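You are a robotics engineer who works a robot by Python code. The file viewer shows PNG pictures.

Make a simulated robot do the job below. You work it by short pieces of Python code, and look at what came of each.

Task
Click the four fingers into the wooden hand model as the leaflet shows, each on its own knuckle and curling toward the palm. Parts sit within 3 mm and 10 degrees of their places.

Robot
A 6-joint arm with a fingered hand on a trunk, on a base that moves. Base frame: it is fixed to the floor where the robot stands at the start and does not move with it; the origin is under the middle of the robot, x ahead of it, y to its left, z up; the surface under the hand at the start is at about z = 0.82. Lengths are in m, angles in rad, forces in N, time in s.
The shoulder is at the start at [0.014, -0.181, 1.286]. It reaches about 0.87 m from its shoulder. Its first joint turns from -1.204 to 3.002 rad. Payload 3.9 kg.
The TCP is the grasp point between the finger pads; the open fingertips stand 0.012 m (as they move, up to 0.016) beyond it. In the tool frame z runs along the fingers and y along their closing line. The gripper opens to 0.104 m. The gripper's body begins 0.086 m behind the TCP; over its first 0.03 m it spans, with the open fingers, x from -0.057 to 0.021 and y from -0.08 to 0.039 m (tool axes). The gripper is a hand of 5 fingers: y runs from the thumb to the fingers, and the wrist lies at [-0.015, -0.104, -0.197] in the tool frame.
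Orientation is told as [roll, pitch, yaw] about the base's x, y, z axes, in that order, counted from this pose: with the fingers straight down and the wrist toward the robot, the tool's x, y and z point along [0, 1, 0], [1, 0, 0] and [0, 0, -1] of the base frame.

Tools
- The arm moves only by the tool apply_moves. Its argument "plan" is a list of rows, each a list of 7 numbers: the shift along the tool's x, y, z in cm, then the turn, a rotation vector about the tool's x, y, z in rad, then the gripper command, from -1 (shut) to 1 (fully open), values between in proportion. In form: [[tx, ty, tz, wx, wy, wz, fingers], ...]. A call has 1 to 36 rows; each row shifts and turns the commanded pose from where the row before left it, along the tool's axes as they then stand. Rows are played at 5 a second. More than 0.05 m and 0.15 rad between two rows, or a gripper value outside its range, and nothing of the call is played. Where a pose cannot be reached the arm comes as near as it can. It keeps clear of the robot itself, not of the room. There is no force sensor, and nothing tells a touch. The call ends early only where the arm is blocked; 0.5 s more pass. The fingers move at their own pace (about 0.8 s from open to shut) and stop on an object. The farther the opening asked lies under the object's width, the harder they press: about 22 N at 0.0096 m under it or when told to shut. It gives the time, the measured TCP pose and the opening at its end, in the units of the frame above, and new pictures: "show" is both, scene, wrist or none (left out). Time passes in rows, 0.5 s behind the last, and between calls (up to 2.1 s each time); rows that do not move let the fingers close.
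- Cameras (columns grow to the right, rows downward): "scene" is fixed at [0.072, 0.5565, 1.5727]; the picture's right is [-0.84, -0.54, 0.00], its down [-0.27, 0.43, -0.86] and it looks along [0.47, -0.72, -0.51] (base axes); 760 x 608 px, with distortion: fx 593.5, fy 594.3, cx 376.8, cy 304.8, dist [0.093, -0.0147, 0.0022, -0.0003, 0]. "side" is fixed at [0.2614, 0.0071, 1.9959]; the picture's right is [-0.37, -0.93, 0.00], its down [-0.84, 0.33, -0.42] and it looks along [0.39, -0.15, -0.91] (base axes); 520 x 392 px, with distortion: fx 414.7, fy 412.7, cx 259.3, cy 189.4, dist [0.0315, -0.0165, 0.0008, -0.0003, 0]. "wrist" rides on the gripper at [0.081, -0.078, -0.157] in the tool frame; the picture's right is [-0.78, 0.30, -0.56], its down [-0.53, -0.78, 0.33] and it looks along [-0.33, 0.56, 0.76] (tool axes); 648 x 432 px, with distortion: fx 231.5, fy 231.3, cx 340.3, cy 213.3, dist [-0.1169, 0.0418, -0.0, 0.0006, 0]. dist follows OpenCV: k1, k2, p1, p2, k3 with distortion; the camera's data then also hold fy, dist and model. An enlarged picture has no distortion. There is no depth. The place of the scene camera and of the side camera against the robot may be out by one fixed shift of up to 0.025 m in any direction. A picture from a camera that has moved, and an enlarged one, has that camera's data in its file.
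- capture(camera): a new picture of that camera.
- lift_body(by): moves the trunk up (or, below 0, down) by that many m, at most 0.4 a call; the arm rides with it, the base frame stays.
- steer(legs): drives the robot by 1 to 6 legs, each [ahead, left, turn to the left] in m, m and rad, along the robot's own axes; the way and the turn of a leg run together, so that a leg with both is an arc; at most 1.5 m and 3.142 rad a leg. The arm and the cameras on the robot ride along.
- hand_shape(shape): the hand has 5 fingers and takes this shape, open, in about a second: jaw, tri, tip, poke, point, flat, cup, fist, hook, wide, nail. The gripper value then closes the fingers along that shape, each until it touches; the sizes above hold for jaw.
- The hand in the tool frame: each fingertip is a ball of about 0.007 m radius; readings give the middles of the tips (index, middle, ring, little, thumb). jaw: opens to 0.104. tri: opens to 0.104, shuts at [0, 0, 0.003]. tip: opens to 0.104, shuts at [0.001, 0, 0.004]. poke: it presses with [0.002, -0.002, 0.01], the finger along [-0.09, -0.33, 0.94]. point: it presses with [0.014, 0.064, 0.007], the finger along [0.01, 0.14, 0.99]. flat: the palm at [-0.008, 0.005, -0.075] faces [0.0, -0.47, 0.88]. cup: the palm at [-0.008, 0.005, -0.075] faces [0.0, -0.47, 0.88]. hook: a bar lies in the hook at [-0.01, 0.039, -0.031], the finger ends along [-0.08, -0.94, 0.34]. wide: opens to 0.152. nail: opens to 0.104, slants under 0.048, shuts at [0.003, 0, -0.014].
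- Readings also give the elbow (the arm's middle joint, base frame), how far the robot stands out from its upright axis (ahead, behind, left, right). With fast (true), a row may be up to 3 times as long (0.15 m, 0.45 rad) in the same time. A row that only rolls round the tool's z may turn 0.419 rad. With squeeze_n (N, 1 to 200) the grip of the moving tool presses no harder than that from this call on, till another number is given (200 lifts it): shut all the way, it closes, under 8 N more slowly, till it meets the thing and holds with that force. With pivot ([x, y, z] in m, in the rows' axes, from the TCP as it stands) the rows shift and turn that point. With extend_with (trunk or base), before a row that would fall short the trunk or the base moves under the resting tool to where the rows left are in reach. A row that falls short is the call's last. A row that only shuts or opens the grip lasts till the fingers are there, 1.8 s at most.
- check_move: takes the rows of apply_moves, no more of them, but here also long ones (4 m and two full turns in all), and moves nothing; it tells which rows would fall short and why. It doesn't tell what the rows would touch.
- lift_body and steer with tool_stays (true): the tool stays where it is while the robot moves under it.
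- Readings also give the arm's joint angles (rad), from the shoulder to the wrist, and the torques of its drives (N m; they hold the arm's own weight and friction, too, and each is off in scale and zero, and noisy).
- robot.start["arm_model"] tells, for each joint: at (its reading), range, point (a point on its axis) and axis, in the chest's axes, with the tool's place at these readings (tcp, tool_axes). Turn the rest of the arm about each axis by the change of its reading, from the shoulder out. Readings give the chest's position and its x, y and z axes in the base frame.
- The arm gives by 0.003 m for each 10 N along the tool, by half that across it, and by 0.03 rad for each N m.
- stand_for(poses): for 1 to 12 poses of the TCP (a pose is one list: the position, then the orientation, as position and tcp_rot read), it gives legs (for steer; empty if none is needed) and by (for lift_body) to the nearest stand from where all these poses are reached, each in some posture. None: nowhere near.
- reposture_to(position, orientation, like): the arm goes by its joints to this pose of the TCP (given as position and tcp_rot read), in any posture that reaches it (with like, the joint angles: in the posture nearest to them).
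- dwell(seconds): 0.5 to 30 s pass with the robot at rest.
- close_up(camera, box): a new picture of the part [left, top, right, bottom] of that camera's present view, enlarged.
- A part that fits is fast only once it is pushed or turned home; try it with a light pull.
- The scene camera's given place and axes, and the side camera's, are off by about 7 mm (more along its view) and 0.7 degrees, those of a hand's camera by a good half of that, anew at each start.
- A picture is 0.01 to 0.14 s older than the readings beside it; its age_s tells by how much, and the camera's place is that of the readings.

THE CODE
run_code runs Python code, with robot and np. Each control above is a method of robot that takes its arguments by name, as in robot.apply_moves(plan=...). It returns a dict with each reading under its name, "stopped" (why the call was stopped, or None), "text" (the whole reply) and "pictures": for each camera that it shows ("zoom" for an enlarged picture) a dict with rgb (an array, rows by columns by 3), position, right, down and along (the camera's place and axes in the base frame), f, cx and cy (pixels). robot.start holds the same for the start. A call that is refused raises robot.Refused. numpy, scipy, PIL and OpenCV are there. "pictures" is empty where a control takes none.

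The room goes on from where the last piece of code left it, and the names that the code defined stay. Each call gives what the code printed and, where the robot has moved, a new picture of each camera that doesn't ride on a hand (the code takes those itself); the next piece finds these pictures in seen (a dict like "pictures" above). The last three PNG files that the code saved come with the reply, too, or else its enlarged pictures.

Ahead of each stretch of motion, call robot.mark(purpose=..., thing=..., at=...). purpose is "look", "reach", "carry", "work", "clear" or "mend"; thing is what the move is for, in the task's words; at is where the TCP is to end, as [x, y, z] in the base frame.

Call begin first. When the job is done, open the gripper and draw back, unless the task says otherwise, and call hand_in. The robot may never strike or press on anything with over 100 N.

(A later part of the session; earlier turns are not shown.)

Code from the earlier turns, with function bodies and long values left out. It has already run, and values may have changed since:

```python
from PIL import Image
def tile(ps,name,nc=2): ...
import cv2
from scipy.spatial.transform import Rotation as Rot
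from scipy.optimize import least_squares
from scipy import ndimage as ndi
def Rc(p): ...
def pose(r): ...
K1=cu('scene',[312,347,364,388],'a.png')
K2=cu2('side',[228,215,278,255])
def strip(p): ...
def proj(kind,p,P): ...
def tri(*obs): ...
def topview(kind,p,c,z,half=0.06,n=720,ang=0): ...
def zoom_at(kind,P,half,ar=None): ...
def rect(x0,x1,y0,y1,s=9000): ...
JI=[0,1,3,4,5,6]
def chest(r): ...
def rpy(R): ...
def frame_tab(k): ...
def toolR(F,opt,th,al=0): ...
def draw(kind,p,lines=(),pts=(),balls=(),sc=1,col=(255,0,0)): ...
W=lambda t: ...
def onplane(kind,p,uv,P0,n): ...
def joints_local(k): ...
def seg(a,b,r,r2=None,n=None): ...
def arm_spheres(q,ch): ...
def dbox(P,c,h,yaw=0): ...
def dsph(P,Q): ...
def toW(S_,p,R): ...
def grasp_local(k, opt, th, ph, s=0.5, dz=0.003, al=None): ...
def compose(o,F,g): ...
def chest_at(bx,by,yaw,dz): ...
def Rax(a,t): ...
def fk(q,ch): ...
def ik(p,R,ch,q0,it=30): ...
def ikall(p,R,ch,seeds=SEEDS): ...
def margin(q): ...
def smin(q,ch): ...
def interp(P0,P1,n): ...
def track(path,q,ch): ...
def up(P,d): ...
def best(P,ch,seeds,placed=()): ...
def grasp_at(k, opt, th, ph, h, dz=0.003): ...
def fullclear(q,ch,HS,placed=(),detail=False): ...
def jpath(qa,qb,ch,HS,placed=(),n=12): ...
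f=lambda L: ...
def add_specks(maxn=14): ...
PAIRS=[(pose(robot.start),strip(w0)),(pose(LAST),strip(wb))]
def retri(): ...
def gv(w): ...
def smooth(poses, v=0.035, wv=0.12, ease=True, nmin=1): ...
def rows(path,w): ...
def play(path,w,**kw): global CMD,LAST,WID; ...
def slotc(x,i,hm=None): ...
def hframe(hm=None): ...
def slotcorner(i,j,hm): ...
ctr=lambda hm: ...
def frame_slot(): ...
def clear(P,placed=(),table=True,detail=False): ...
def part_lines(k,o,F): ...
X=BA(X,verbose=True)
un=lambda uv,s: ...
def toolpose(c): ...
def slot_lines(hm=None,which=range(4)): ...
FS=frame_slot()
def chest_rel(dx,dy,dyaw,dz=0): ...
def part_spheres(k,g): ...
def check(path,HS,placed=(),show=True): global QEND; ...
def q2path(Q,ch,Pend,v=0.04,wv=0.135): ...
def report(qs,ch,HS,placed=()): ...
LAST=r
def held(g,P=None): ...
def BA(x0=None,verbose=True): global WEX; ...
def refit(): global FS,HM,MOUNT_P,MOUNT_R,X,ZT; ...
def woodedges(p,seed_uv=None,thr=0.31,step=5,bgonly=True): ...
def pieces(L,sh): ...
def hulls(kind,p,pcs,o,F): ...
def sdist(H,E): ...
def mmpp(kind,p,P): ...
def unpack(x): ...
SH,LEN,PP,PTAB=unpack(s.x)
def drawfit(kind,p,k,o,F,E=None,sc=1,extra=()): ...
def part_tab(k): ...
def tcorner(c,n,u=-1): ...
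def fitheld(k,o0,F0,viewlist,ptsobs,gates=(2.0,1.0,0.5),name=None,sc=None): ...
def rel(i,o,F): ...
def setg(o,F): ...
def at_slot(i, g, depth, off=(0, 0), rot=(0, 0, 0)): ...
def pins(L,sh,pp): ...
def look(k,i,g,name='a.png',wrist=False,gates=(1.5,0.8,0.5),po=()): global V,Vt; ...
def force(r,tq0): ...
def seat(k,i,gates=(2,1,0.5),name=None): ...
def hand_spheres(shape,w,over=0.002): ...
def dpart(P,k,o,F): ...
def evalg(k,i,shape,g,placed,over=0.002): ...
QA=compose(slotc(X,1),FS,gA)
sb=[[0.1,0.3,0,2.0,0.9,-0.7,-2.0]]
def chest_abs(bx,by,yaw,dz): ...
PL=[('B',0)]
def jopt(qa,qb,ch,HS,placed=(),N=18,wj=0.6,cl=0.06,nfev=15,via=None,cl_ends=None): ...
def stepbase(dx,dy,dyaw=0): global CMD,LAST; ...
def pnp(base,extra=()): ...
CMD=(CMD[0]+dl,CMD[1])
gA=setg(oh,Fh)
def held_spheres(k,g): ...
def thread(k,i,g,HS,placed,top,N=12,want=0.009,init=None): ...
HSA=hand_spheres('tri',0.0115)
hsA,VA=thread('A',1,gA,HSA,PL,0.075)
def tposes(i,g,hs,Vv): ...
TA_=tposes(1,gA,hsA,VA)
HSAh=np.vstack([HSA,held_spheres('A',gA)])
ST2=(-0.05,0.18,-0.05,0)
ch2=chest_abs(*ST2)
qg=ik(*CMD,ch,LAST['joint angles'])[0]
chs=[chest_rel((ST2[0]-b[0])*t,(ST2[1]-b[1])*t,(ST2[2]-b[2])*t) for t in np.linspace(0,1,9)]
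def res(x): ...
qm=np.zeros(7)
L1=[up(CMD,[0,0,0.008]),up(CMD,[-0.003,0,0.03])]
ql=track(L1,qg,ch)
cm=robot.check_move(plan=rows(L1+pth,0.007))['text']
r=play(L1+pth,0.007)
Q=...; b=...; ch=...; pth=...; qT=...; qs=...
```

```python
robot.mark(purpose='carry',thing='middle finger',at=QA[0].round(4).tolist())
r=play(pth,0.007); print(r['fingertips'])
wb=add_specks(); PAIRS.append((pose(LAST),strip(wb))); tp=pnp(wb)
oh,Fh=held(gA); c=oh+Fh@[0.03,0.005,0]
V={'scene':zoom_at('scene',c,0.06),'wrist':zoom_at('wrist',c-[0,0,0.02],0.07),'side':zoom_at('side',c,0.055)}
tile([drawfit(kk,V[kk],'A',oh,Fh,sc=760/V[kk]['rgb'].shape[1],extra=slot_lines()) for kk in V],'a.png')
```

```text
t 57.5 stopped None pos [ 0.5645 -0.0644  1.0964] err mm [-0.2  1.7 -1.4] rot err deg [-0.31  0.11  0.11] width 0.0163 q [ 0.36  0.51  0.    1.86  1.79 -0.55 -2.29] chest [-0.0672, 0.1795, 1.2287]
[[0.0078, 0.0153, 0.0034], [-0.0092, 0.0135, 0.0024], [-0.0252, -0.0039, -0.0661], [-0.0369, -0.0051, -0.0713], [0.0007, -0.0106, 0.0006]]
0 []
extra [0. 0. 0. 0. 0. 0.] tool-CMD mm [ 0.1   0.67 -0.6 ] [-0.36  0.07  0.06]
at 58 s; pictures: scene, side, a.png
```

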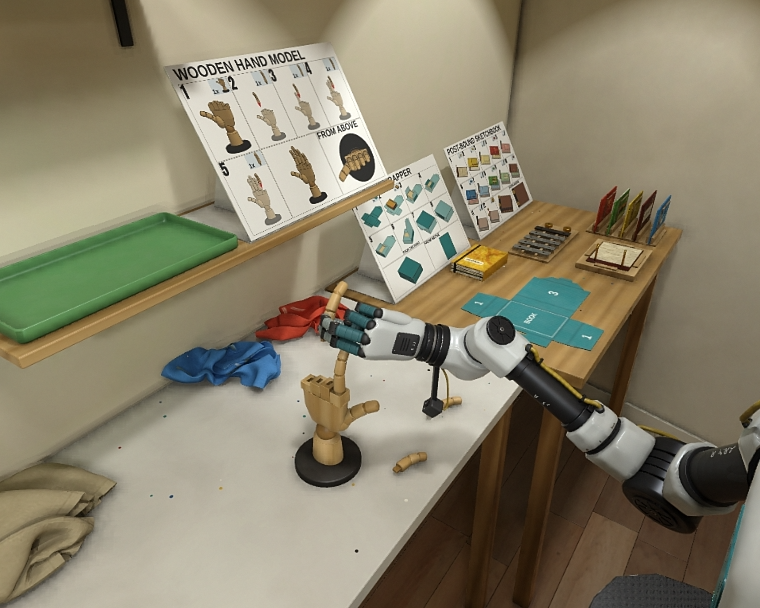

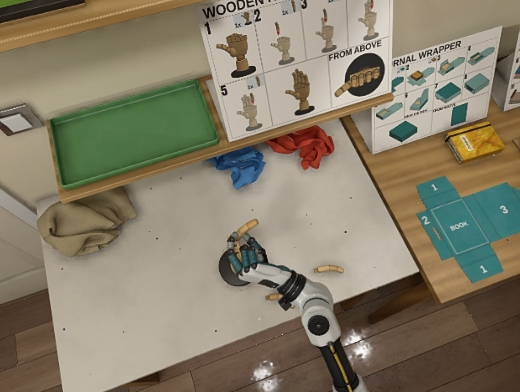

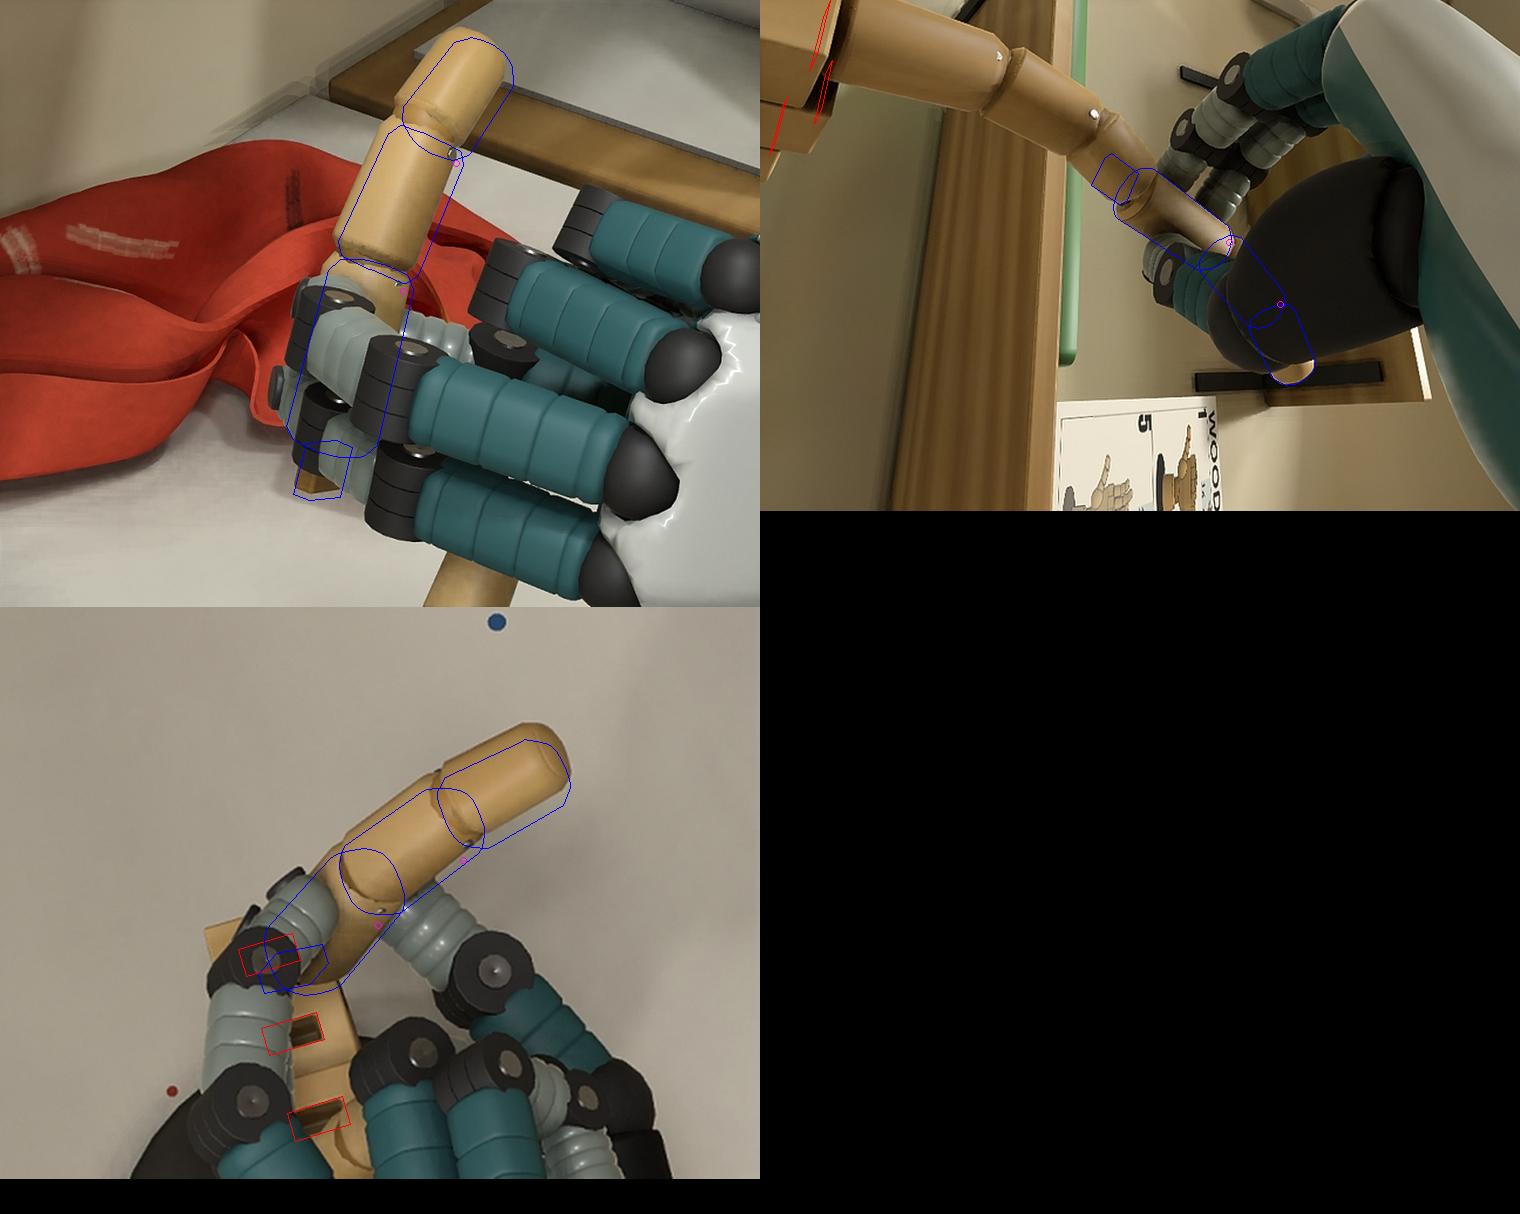

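```python
def woodedges(p,thr=0.31,step=5,bgonly=False):
    im=cv2.GaussianBlur(p['rgb'].astype(np.float32),(0,0),1.2)
    sat=(im[...,0]-im[...,2])/(im[...,0]+8)
    wood=(sat>thr)&(im[...,0]>70)&(im[...,1]>0.58*im[...,0])&(im[...,1]<0.92*im[...,0])
    m=cv2.morphologyEx(wood.astype(np.uint8),cv2.MORPH_OPEN,np.ones((3,3)))
    cs,_=cv2.findContours(m,cv2.RETR_LIST,cv2.CHAIN_APPROX_NONE)
    pts=[]; ms=cv2.GaussianBlur(m.astype(np.float32),(0,0),2.5); gy,gx=np.gradient(ms); H,W=m.shape; t=np.arange(-5,5.01,0.25)
    for c in cs:
        if len(c)<60: continue
        for u,v in c[::step,0]:
            if u<10 or v<10 or u>W-11 or v>H-11: continue
            n=-np.array([gx[v,u],gy[v,u]]); n/=np.linalg.norm(n)+1e-9
            pr=np.array([ndi.map_coordinates(im[...,j],[v+t*n[1],u+t*n[0]],order=1) for j in range(3)]).T
            a,b=pr[:4].mean(0),pr[-4:].mean(0)
            if np.linalg.norm(a-b)<28: continue
            if b[1]>b[0]+2: continue
            if bgonly and b.max()<75: continue
            d=(pr-(a+b)/2)@(a-b); i=np.where((d[:-1]>=0)&(d[1:]<0))[0]
            if len(i)==0: continue
            i=i[0]; tt=t[i]+0.25*d[i]/(d[i]-d[i+1]+1e-9); pts.append([u+tt*n[0],v+tt*n[1]])
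    return np.array(pts).reshape(-1,2)
sc=760/520; sw=760/648
pI=pins(LEN['B'],SH,PP)@FS.T+slotc(X,0)+[0,0,0.0004]
tp=pnp(wb,[(V['wrist'],pI[0],un((239,56),sw),1.5e-3),(V['wrist'],pI[1],un((334,114),sw),1.5e-3)])
po=[('scene',V['scene'],'p2',(452,153),.25),('scene',V['scene'],'p1',(398,283),.25),('side',V['side'],'p2',un((469,236),sc),.25),('side',V['side'],'p1',un((381,304),sc),.25)]
oh,Fh=fitheld('A',*held(gA),[('scene',V['scene'],None),('side',V['side'],None),('wrist',V['wrist'],None)],po,gates=(1.2,0.7,0.45),name='a.png')
rel(1,oh,Fh); rel(1,*held(gA)); print(((tp[0]-oh)@Fh*1000).round(1),gA[0]*1000)
```

```text
extra [ 1.5957 -0.5956 -0.1761 -0.1026  0.112  -0.2616] tool-CMD mm [ 1.72  0.05 -0.79] [-0.36  0.08  0.04]
fit dx [ 1.28 -1.83  0.38] rot [-0.55  2.39 -1.1 ] wrist off [0.15 0.72 0.08] sd [0.17 0.18 0.16] [0.17 0.45 0.56] n [104, 68, 36]
tenon end (row,back,up) mm [ 9.57 -1.39 75.33] shoulder [ 9.89 -5.69 85.06] rot deg (row,back,up) [23.85  1.59  1.01]
tenon end (row,back,up) mm [ 8.47  0.46 75.  ] shoulder [ 8.48 -3.96 84.69] rot deg (row,back,up) [24.53 -0.5   2.59]
[18.6  1.7 -3.8] [20.5725  2.6409 -3.6441]
at 58 s; pictures: a.png
```

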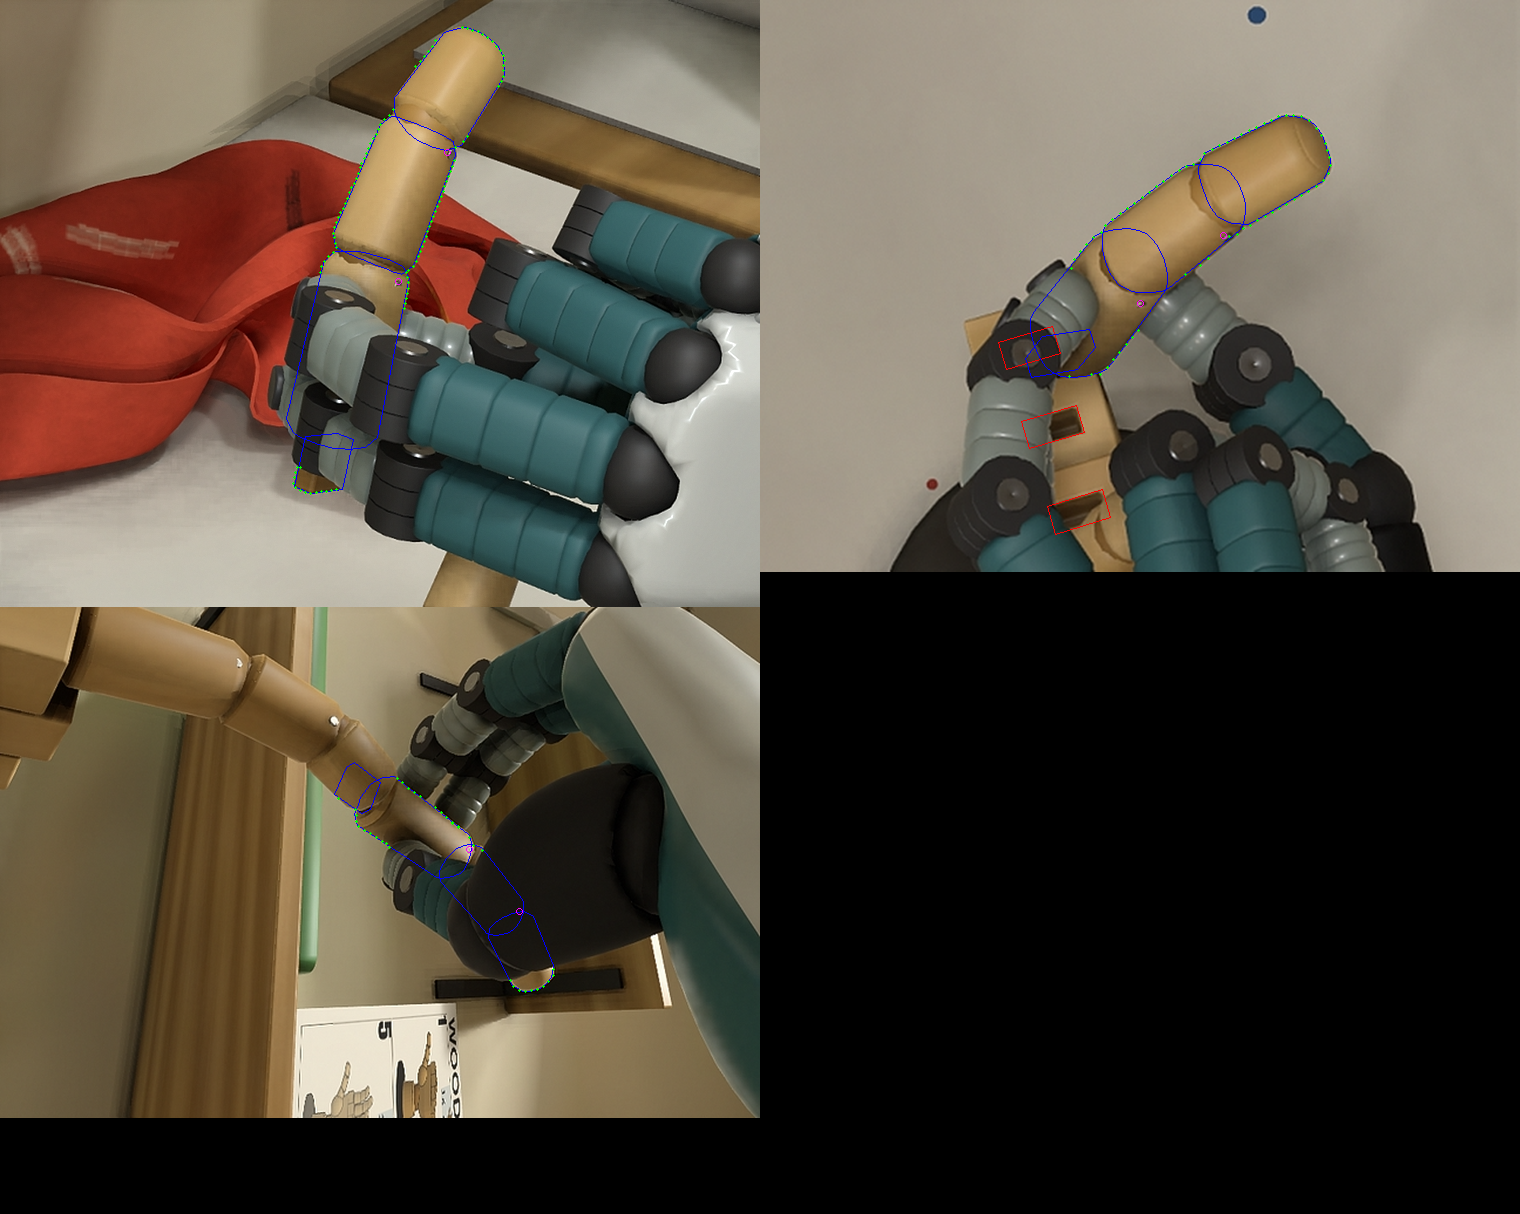

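```python
for nm,a,b_ in [('mDIP',(338,297),(262,351)),('mPIP',(414,348),(251,495))]:
    P,e=tri(('scene',V['scene'],a),('side',V['side'],un(b_,sc))); print(nm,((P-tp[0])@tp[1]*1000).round(1),((P-CMD[0])@CMD[1]*1000).round(1),round(e*1000,2))
dl=tp[0]-CMD[0]; dl-=CMD[1][:,0]*(dl@CMD[1][:,0])*0.5
CMD=(CMD[0]+dl,CMD[1]); gA=setg(oh,Fh); print(gA[0])
hsA,VA=thread('A',1,gA,HSA,PL,0.075,init=VA); TA_=tposes(1,gA,hsA,VA)
path=TA_[-2:0:-1]
c=check(path+[TA_[0],at_slot(1,gA,0.0103)],HSA,PL); cm=robot.check_move(plan=rows(path+[TA_[0],at_slot(1,gA,0.016)],0.007))['text']; print(cm)
if c>1.5 and cm.startswith('every row'):
    r=play(path,0.007); print(r['fingertips'])
    oh,Fh=held(gA); c=oh+Fh@[0.03,0.005,0]
    V={'scene':zoom_at('scene',c,0.06),'wrist':zoom_at('wrist',oh+[0,0,0.02],0.06),'side':zoom_at('side',c+[0,0,0.01],0.045)}
    Vt=zoom_at('scene',slotc(X,1)+[0,0,0.006],0.024)
    tile([drawfit(kk,p,'A',oh,Fh,sc=760/p['rgb'].shape[1],extra=slot_lines()) for kk,p in list(V.items())+[('scene',Vt)]],'a.png')
```

```text
mDIP [-17.5  29.2  -5.4] [-16.5  29.   -3.7] 0.29
mPIP [-18.6  43.  -31.5] [-17.5  42.8 -29.9] 0.31
[ 0.019   0.0017 -0.0038]
1.5 [0. 0. 0. 0. 0.] [ 3.3  4.3 11.4]
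4.8 [1.8 1.  2.9 0.6 0.1] [ 4.2  6.2 12.6]
9.3 [3.6 1.8 6.1 1.2 0.4] [ 5.3  8.6 15.5]
14.5 [5.4 2.3 9.4 1.6 0.7] [ 6.2 10.7 19.6]
20.1 [ 6.2  2.  12.4  1.5  0.8] [ 6.7 11.5 24.8]
26.1 [ 8.8  1.6 15.7  2.2  1.4] [ 7.2 14.4 30.3]
32.4 [ 9.5  0.2 18.4  2.3  2. ] [ 7.  15.2 36.4]
39.0 [ 9.4 -1.9 20.6  1.6  3. ] [ 7.9 15.3 42.8]
45.8 [ 9.1 -2.8 22.3  0.8  3.6] [ 8.6 15.  49.5]
52.8 [ 8.9 -2.  23.3  0.3  3.4] [ 8.5 15.5 56.5]
60.0 [ 8.6 -0.5 23.9 -0.2  2.8] [ 9.6 17.6 63.6]
67.4 [ 8.5  0.1 24.2 -0.4  2.7] [13.  21.3 71. ]
75.0 [ 8.5  0.5 24.5 -0.5  2.6] [17.6 24.5 78.6]
13 rows; clear [('f0', 13.0), ('f0', 9.6), ('f0', 8.5), ('f0', 8.6), ('f0', 7.9), ('f0', 7.0), ('f0', 7.2), ('f0', 6.7), ('f0', 6.2), ('f0', 5.3), ('f0', 4.2), ('f0', 3.3), ('knuck', 3.2)] margin 0.43 smin 0.038 qend [ 0.29  0.43  0.    1.85  1.52 -0.73 -2.5 ]
every row is in reach
fingertips at the last pose, as now bent (base frame): [[0.559, -0.036, 1.003], [0.558, -0.037, 1.02], [0.488, -0.058, 1.03], [0.482, -0.059, 1.042], [0.557, -0.062, 1.01]]
t 60.3 stopped None pos [ 0.5573 -0.0531  1.03  ] err mm [-1.7 -0.3  0.1] rot err deg [-0.11 -0.    0.31] width 0.0163 q [ 0.3   0.44  0.    1.87  1.51 -0.73 -2.43] chest [-0.0672, 0.1796, 1.2287]
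[[0.0078, 0.0153, 0.0034], [-0.0092, 0.0135, 0.0024], [-0.0252, -0.0039, -0.0661], [-0.0369, -0.0051, -0.0713], [0.0007, -0.0106, 0.0006]]
at 60 s; pictures: scene, side, a.png
```

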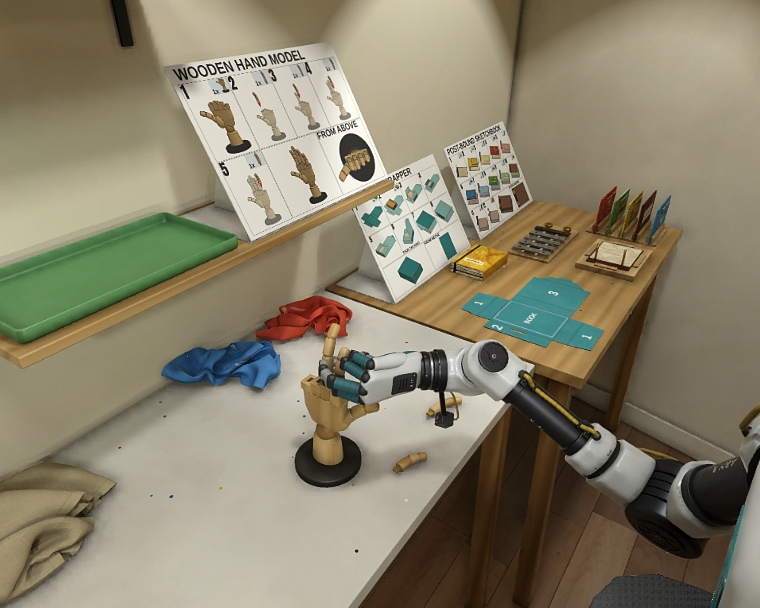

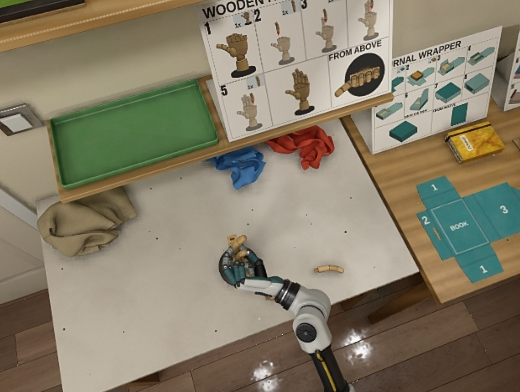

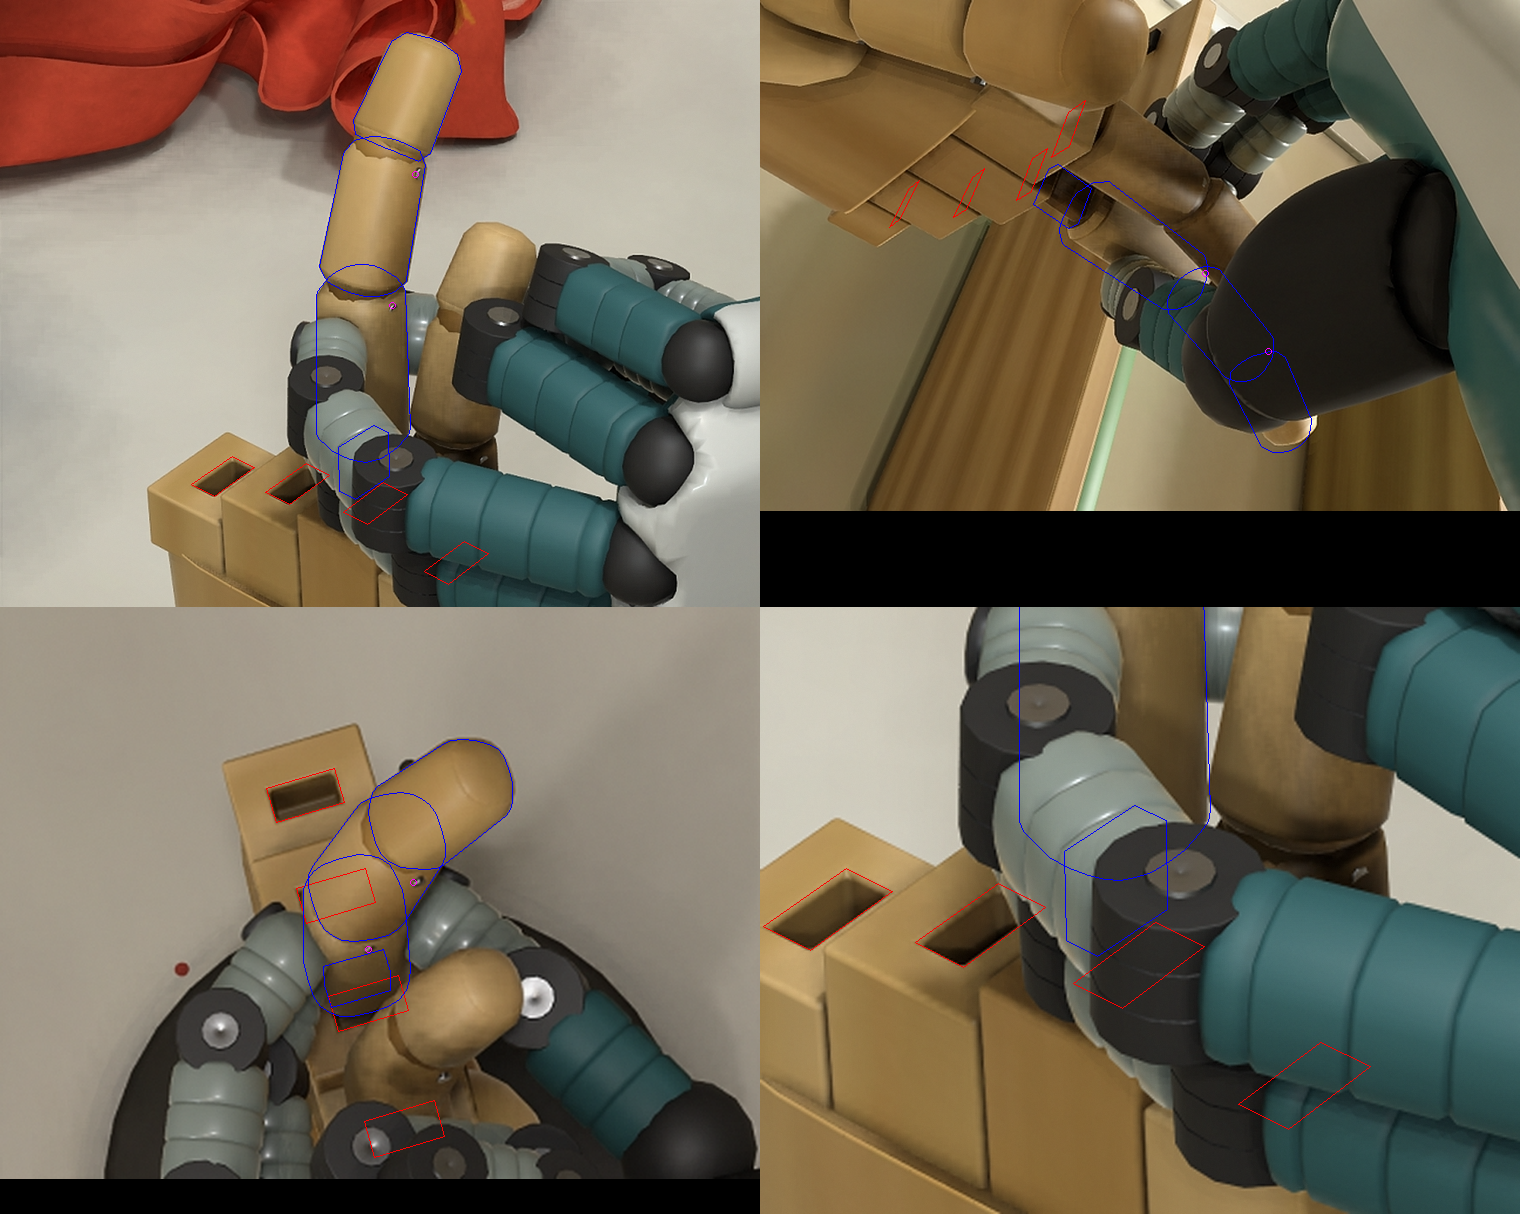

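```python
def fitheld(k,o0,F0,viewlist,ptsobs,gates=(2.0,1.0,0.5),name=None,rp=0.12,tp_=0.004,wp=0.0006):
    pcs=pieces(LEN[k],SH); pn=pins(LEN[k],SH,PP)
    feat=lambda nm: pn[0] if nm=='p1' else pn[1] if nm=='p2' else tcorner(*nm)
    Es=[(kind,p,woodedges(p,step=5) if E is None else E,mmpp(kind,p,o0)) for kind,p,E in viewlist]
    def P(x,kind): return o0+x[:3]+(x[6:9] if kind=='wrist' else 0),Rot.from_rotvec(x[3:6]).as_matrix()@F0
    def res(x,sel):
        r=[x[6:9]/wp,x[:3]/tp_,x[3:6]/rp]
        for kind,p,nm,uv,sg in ptsobs:
            o,F=P(x,kind); r.append((proj(kind,p,o+F@feat(nm))[0]-uv)*mmpp(kind,p,o0)/sg)
        for (kind,p,E,s_),m in zip(Es,sel):
            if m is not None and m.any(): r.append(sdist(hulls(kind,p,pcs,*P(x,kind)),E[m])*s_/0.5)
        return np.concatenate(r)
    x=np.zeros(9); xs=[1e-3]*3+[.03]*3+[1e-3]*3
    if ptsobs: x=least_squares(res,x,args=([None]*len(Es),),x_scale=xs,loss='soft_l1').x
    for g in gates:
        sel=[np.abs(sdist(hulls(kind,p,pcs,*P(x,kind)),E)*s_)<g if len(E) else None for kind,p,E,s_ in Es]
        s=least_squares(res,x,args=(sel,),x_scale=xs,loss='soft_l1'); x=s.x
    sd=np.sqrt(np.diag(np.linalg.inv(s.jac.T@s.jac)))
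    print('fit dx',(x[:3]*1000).round(2),'rot',np.degrees(x[3:6]).round(2),'wrist off',(x[6:]*1000).round(2),'sd',(sd[:3]*1000).round(2),np.degrees(sd[3:6]).round(2),'n',[0 if m is None else int(m.sum()) for m in sel])
    if name: tile([drawfit(kind,p,k,*P(x,kind),None if m is None else E[m],sc=760/p['rgb'].shape[1],extra=slot_lines() if kind!='wrist' else ()) for (kind,p,E,s_),m in zip(Es,sel)],name)
    return P(x,'scene')
po=[('scene',V['scene'],'p2',(417,173),.25),('scene',V['scene'],'p1',(393,307),.25),('side',V['side'],'p2',un((418,274),sc),.25),('side',V['side'],'p1',un((372,341),sc),.25)]
for rp in (0.1,0.005):
    oh,Fh=fitheld('A',*held(gA),[('scene',V['scene'],None),('scene',Vt,None),('side',V['side'],None)],po,gates=(1.0,0.6,0.45),name='a.png',rp=rp); rel(1,oh,Fh)
rel(1,*held(gA))
Vw=zoom_at('wrist',slotc(X,1)+[-0.005,-0.005,0.004],0.028)
im=(255*(Vw['rgb']/255.)**0.7).astype(np.uint8); Image.fromarray(im).resize((1296,872),Image.LANCZOS).save('b.png')
```

```text
fit dx [ 0.6  -0.22  0.06] rot [ 0.   -0.75  1.8 ] wrist off [-0.  0.  0.] sd [0.27 0.34 0.19] [0.3  0.31 0.69] n [118, 30, 42]
tenon end (row,back,up) mm [2.49 0.88 4.85] shoulder [ 2.48  0.33 15.49] rot deg (row,back,up) [ 2.92 -0.09  1.97]
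fit dx [ 0.42 -0.21  0.03] rot [ 0.08 -0.18  0.14] wrist off [ 0. -0.  0.] sd [0.21 0.26 0.19] [0.21 0.19 0.3 ] n [119, 30, 41]
tenon end (row,back,up) mm [2.22 0.88 4.83] shoulder [ 2.3   0.33 15.46] rot deg (row,back,up) [2.97 0.44 0.29]
tenon end (row,back,up) mm [1.75 1.04 4.79] shoulder [ 1.87  0.51 15.42] rot deg (row,back,up) [2.87 0.61 0.15]
at 60 s; pictures: a.png, b.png
```

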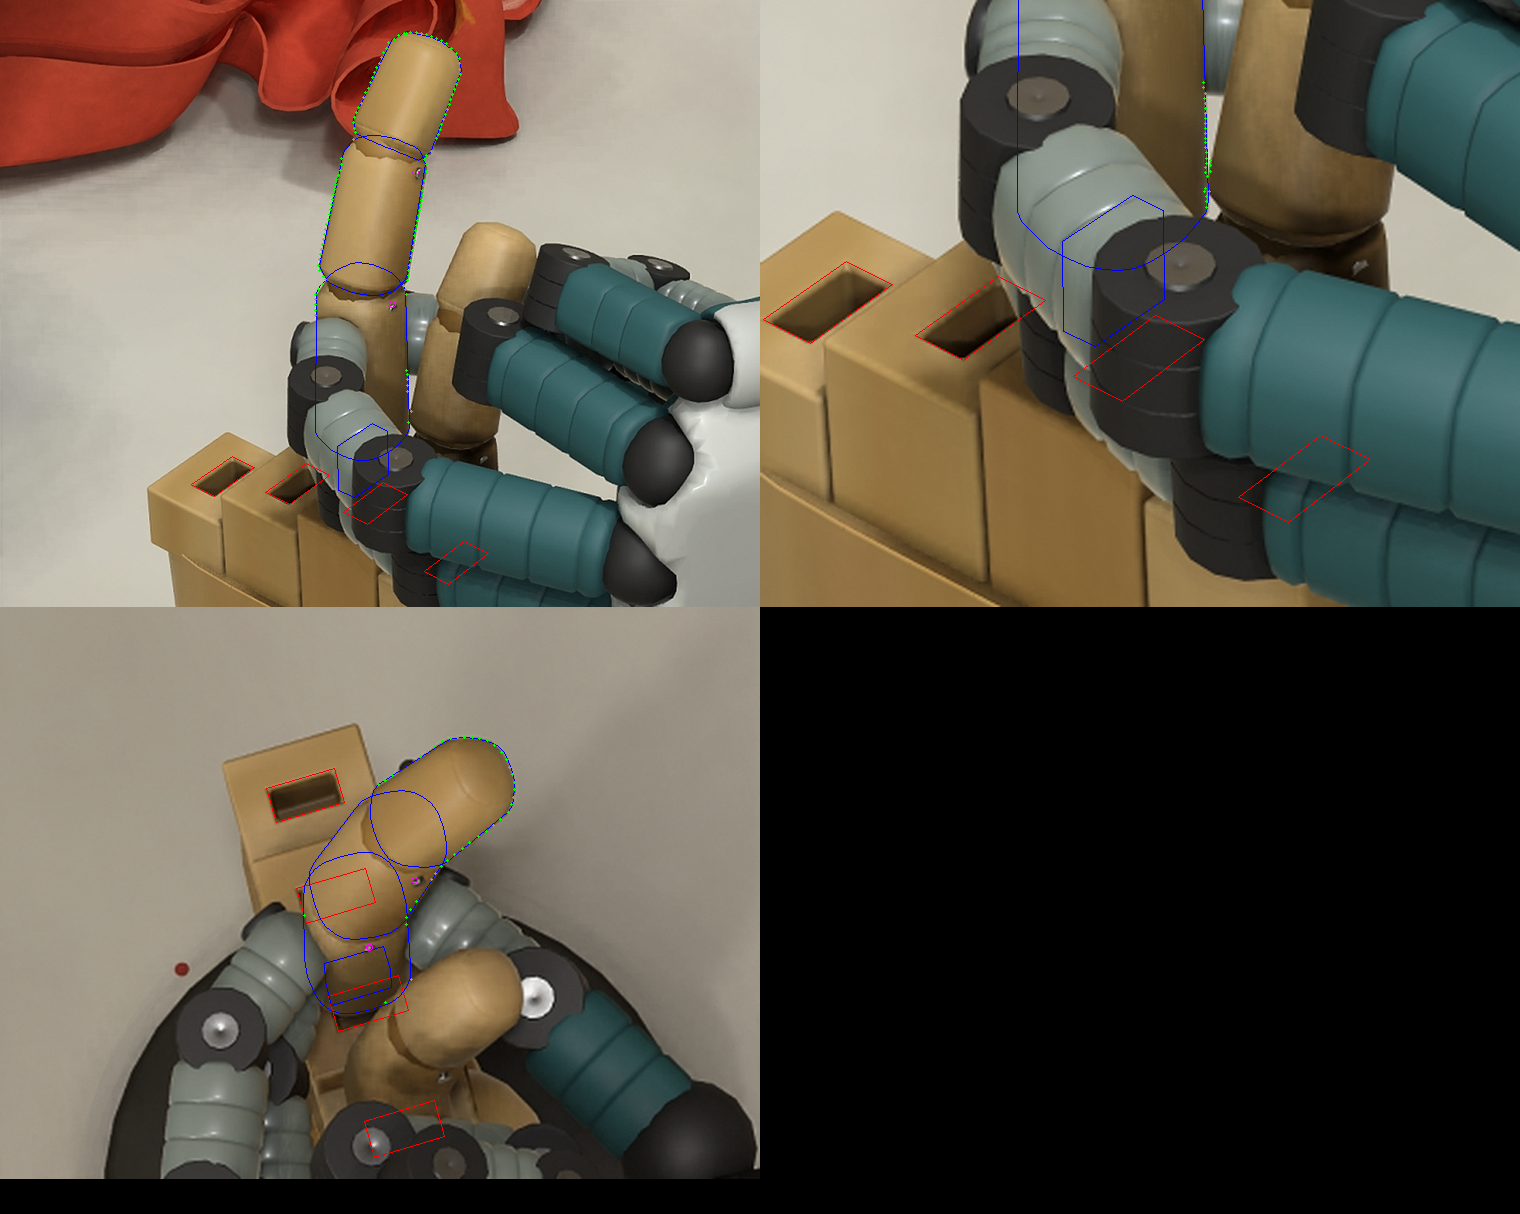

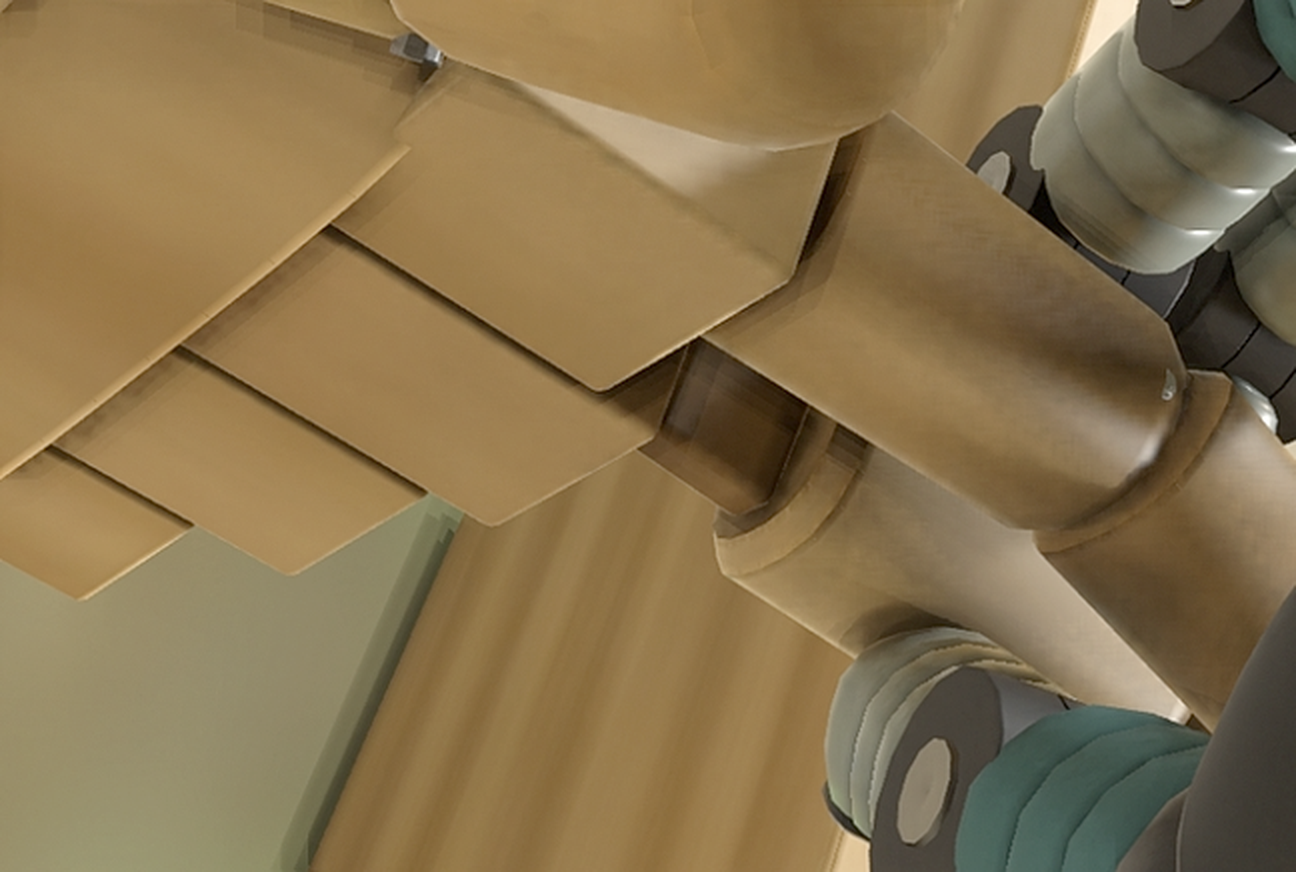

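```python
o0,R0h=hframe(X[22:25])
for a,b_ in [((540,410),(526,712)),((668,307),(701,650)),((101,120),(487,92)),((516,209),(647,497)),((388,310),(470,555))]:
    P,e=tri(('scene',K1,a),('side',K2,un(b_,2))); print(((P-o0)@R0h*1000).round(2),round(e*1000,2))
HD=0.0125
def kcorner(i,a,b): return slotc(X,i)+hframe()[1]@[a*0.0106,b*HD,0]
ex=[(Vw,kcorner(i,a,-1),un(uv,2),8e-4) for i,a,uv in [(0,-1,(793,279)),(0,1,(603,392)),(1,-1,(657,434)),(1,1,(492,527)),(2,1,(292,576)),(3,1,(82,601))]]+[(Vw,pI[0],un((1170,386),2),1.5e-3)]
wb=robot.capture(camera='wrist')['pictures']['wrist']; tp=pnp(wb,ex)
print([((proj('wrist',Vw,P)[0]-uv)*mmpp('wrist',Vw,P)).round(2) for p,P,uv,_ in ex])
Vw2=dict(Vw,rgb=im)
Image.fromarray(drawfit('wrist',Vw2,'A',oh,Fh,sc=2,extra=[[kcorner(i,-1,-1),kcorner(i,1,-1)] for i in range(4)])).save('b.png')
```

```text
[-9.95 11.66 -0.71] 0.12
[ -9.96 -12.34  -0.73] 0.05
[ 74.38 -12.2   -8.48] 0.11
[ 10.65 -11.86   4.68] 0.58
[10.88 12.11  4.63] 0.39
extra [-0.6125 -3.0706 -1.5798 -0.4166 -0.2514 -1.6662] tool-CMD mm [-1.46 -2.02 -1.19] [-0.2  -0.03  0.06]
[array([ 0.16, -0.09]), array([-0.21,  0.16]), array([ 0.03, -0.05]), array([-0.09,  0.  ]), array([-0.06,  0.03]), array([0.11, 0.11]), array([ 0.03, -0.31])]
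at 60 s; pictures: b.png
```

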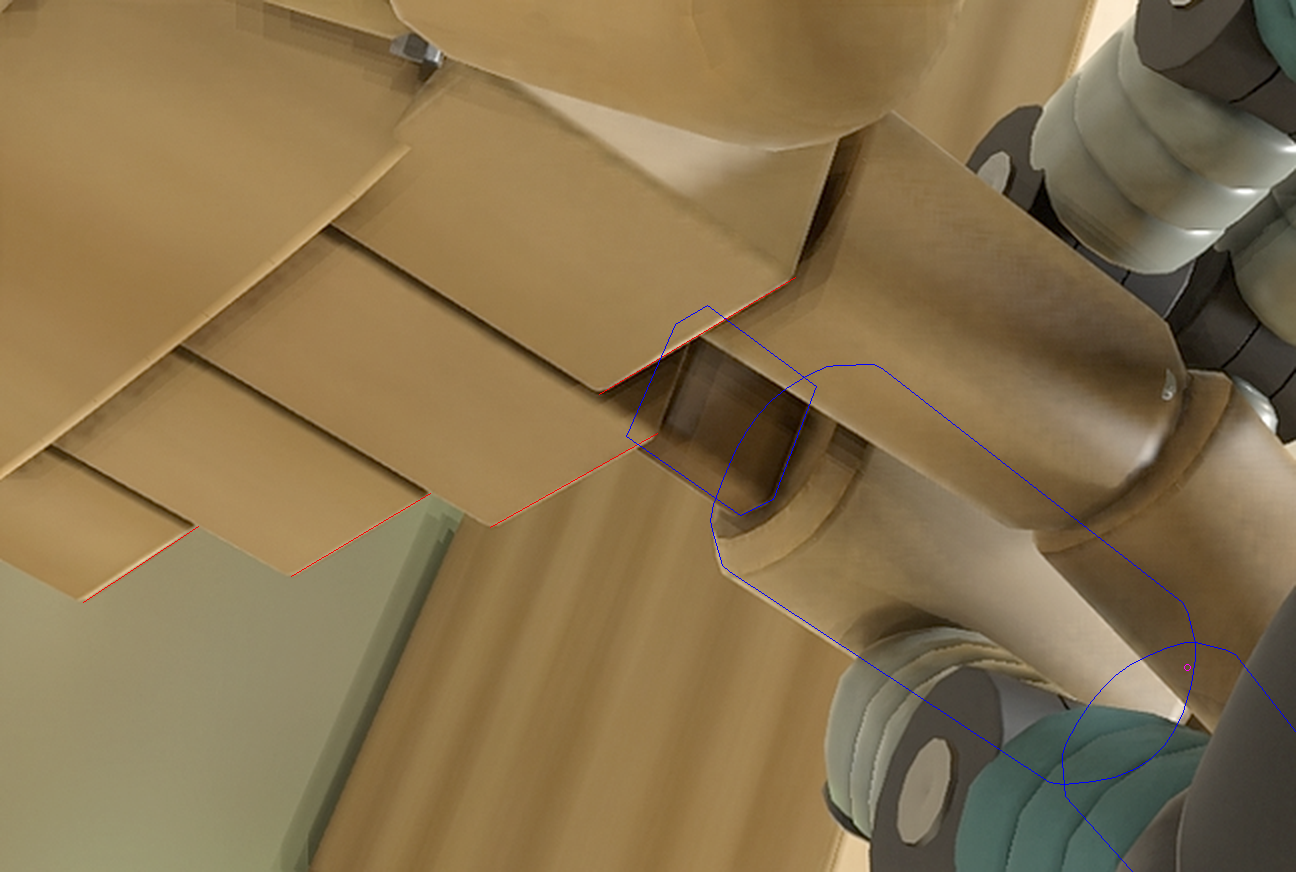

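```python
HD=0.0123
gA=setg(oh,Fh)
path=[at_slot(1,gA,-0.0025,(0.0006,0.0003),(1,0.2,0)),at_slot(1,gA,-0.001)]
r=play(path,0.007)
def look2(k,i,g,rp=0.006,gates=(1.5,0.8,0.5),name='a.png',po=()):
    global V
    oh,Fh=held(g); c=oh+Fh@[0.035,0.005,0]
    V={'scene':zoom_at('scene',c,0.055),'side':zoom_at('side',c+[0,0,0.01],0.042)}
    oh,Fh=fitheld(k,oh,Fh,[('scene',V['scene'],None),('side',V['side'],None)],list(po),gates=gates,name=name,rp=rp); rel(i,oh,Fh); return oh,Fh
oh,Fh=look2('A',1,gA)
```

```text
t 61.1 stopped None pos [ 0.5546 -0.0491  1.0275] err mm [-2.   2.8  1.3] rot err deg [ 0.09 -0.31  0.09] width 0.0162 q [ 0.3   0.42  0.    1.88  1.45 -0.74 -2.43] chest [-0.0673, 0.1797, 1.2287]
fit dx [0.12 0.79 0.79] rot [ 0.22 -0.01 -0.12] wrist off [-0.  0.  0.] sd [0.25 0.3  0.21] [0.23 0.21 0.34] n [123, 41]
tenon end (row,back,up) mm [0.06 0.84 1.79] shoulder [ 0.06  0.8  12.44] rot deg (row,back,up) [ 0.22  0.   -0.12]
at 61 s; pictures: scene, side, a.png
```

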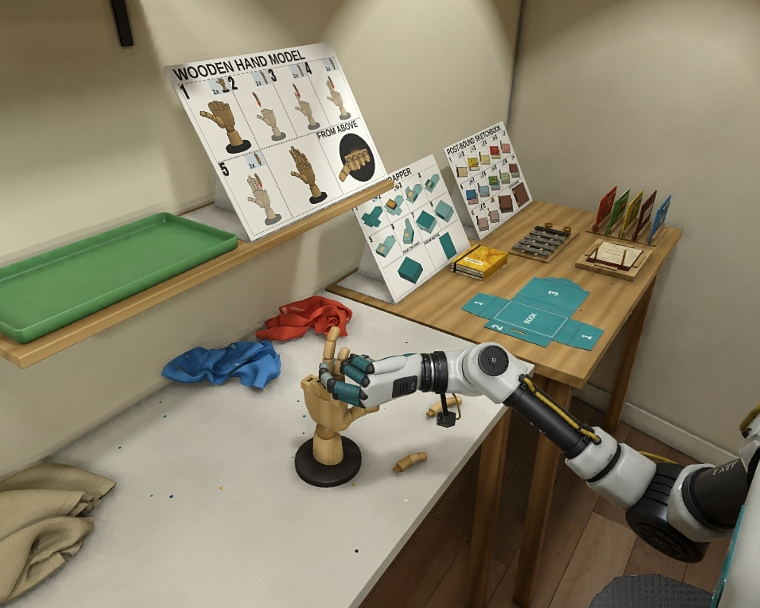

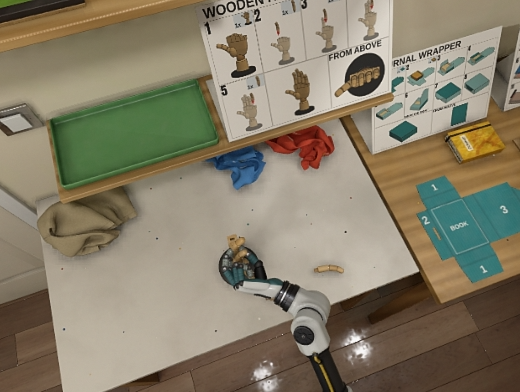

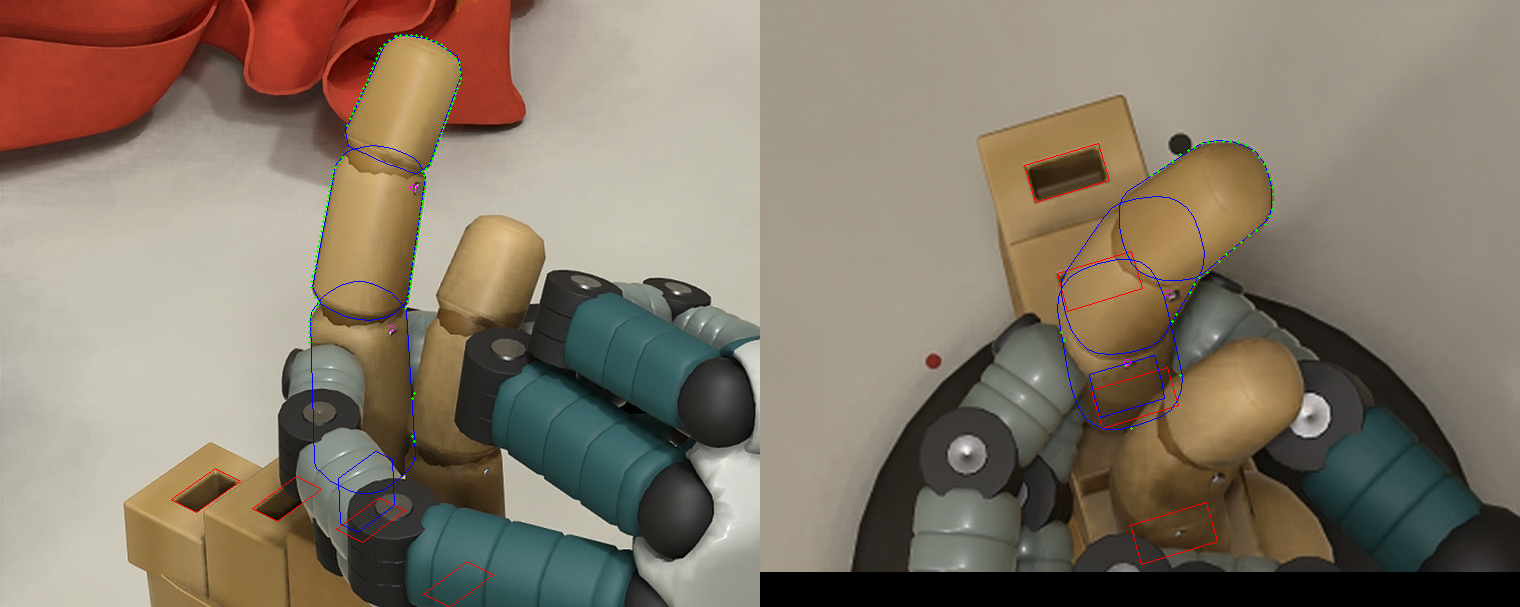

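```python
oh=oh+hframe()[1]@[0.00015,-0.0002,-0.0001]; gA=setg(oh,Fh); tq0=np.array(LAST['joint torques'])
robot.mark(purpose='work',thing='middle finger',at=at_slot(1,gA,0.0103)[0].round(4).tolist())
r=play([at_slot(1,gA,d) for d in (-0.001,0.0005,0.003,0.0055)],0.007); print(force(r,tq0))
oh,Fh=look2('A',1,gA,gates=(3,1.5,0.8,0.5),rp=0.02)
```

```text
t 62.3 stopped None pos [ 0.5548 -0.0504  1.0198] err mm [-1.5  2.   0.8] rot err deg [-0.27 -0.06 -0.09] width 0.0162 q [ 0.29  0.42  0.    1.87  1.46 -0.74 -2.45] chest [-0.0673, 0.1798, 1.2287]
(array([-1.0151,  0.0599,  0.6055]), array([-0.38,  0.34, -0.64,  0.03,  0.04, -0.04]))
fit dx [-0.51  0.37  0.37] rot [-0.49  0.69 -0.49] wrist off [0. 0. 0.] sd [0.32 0.33 0.19] [0.27 0.37 0.86] n [126, 42]
tenon end (row,back,up) mm [-0.66  0.23 -5.12] shoulder [-0.54  0.33  5.52] rot deg (row,back,up) [-0.54  0.65 -0.49]
at 62 s; pictures: scene, side, a.png
```

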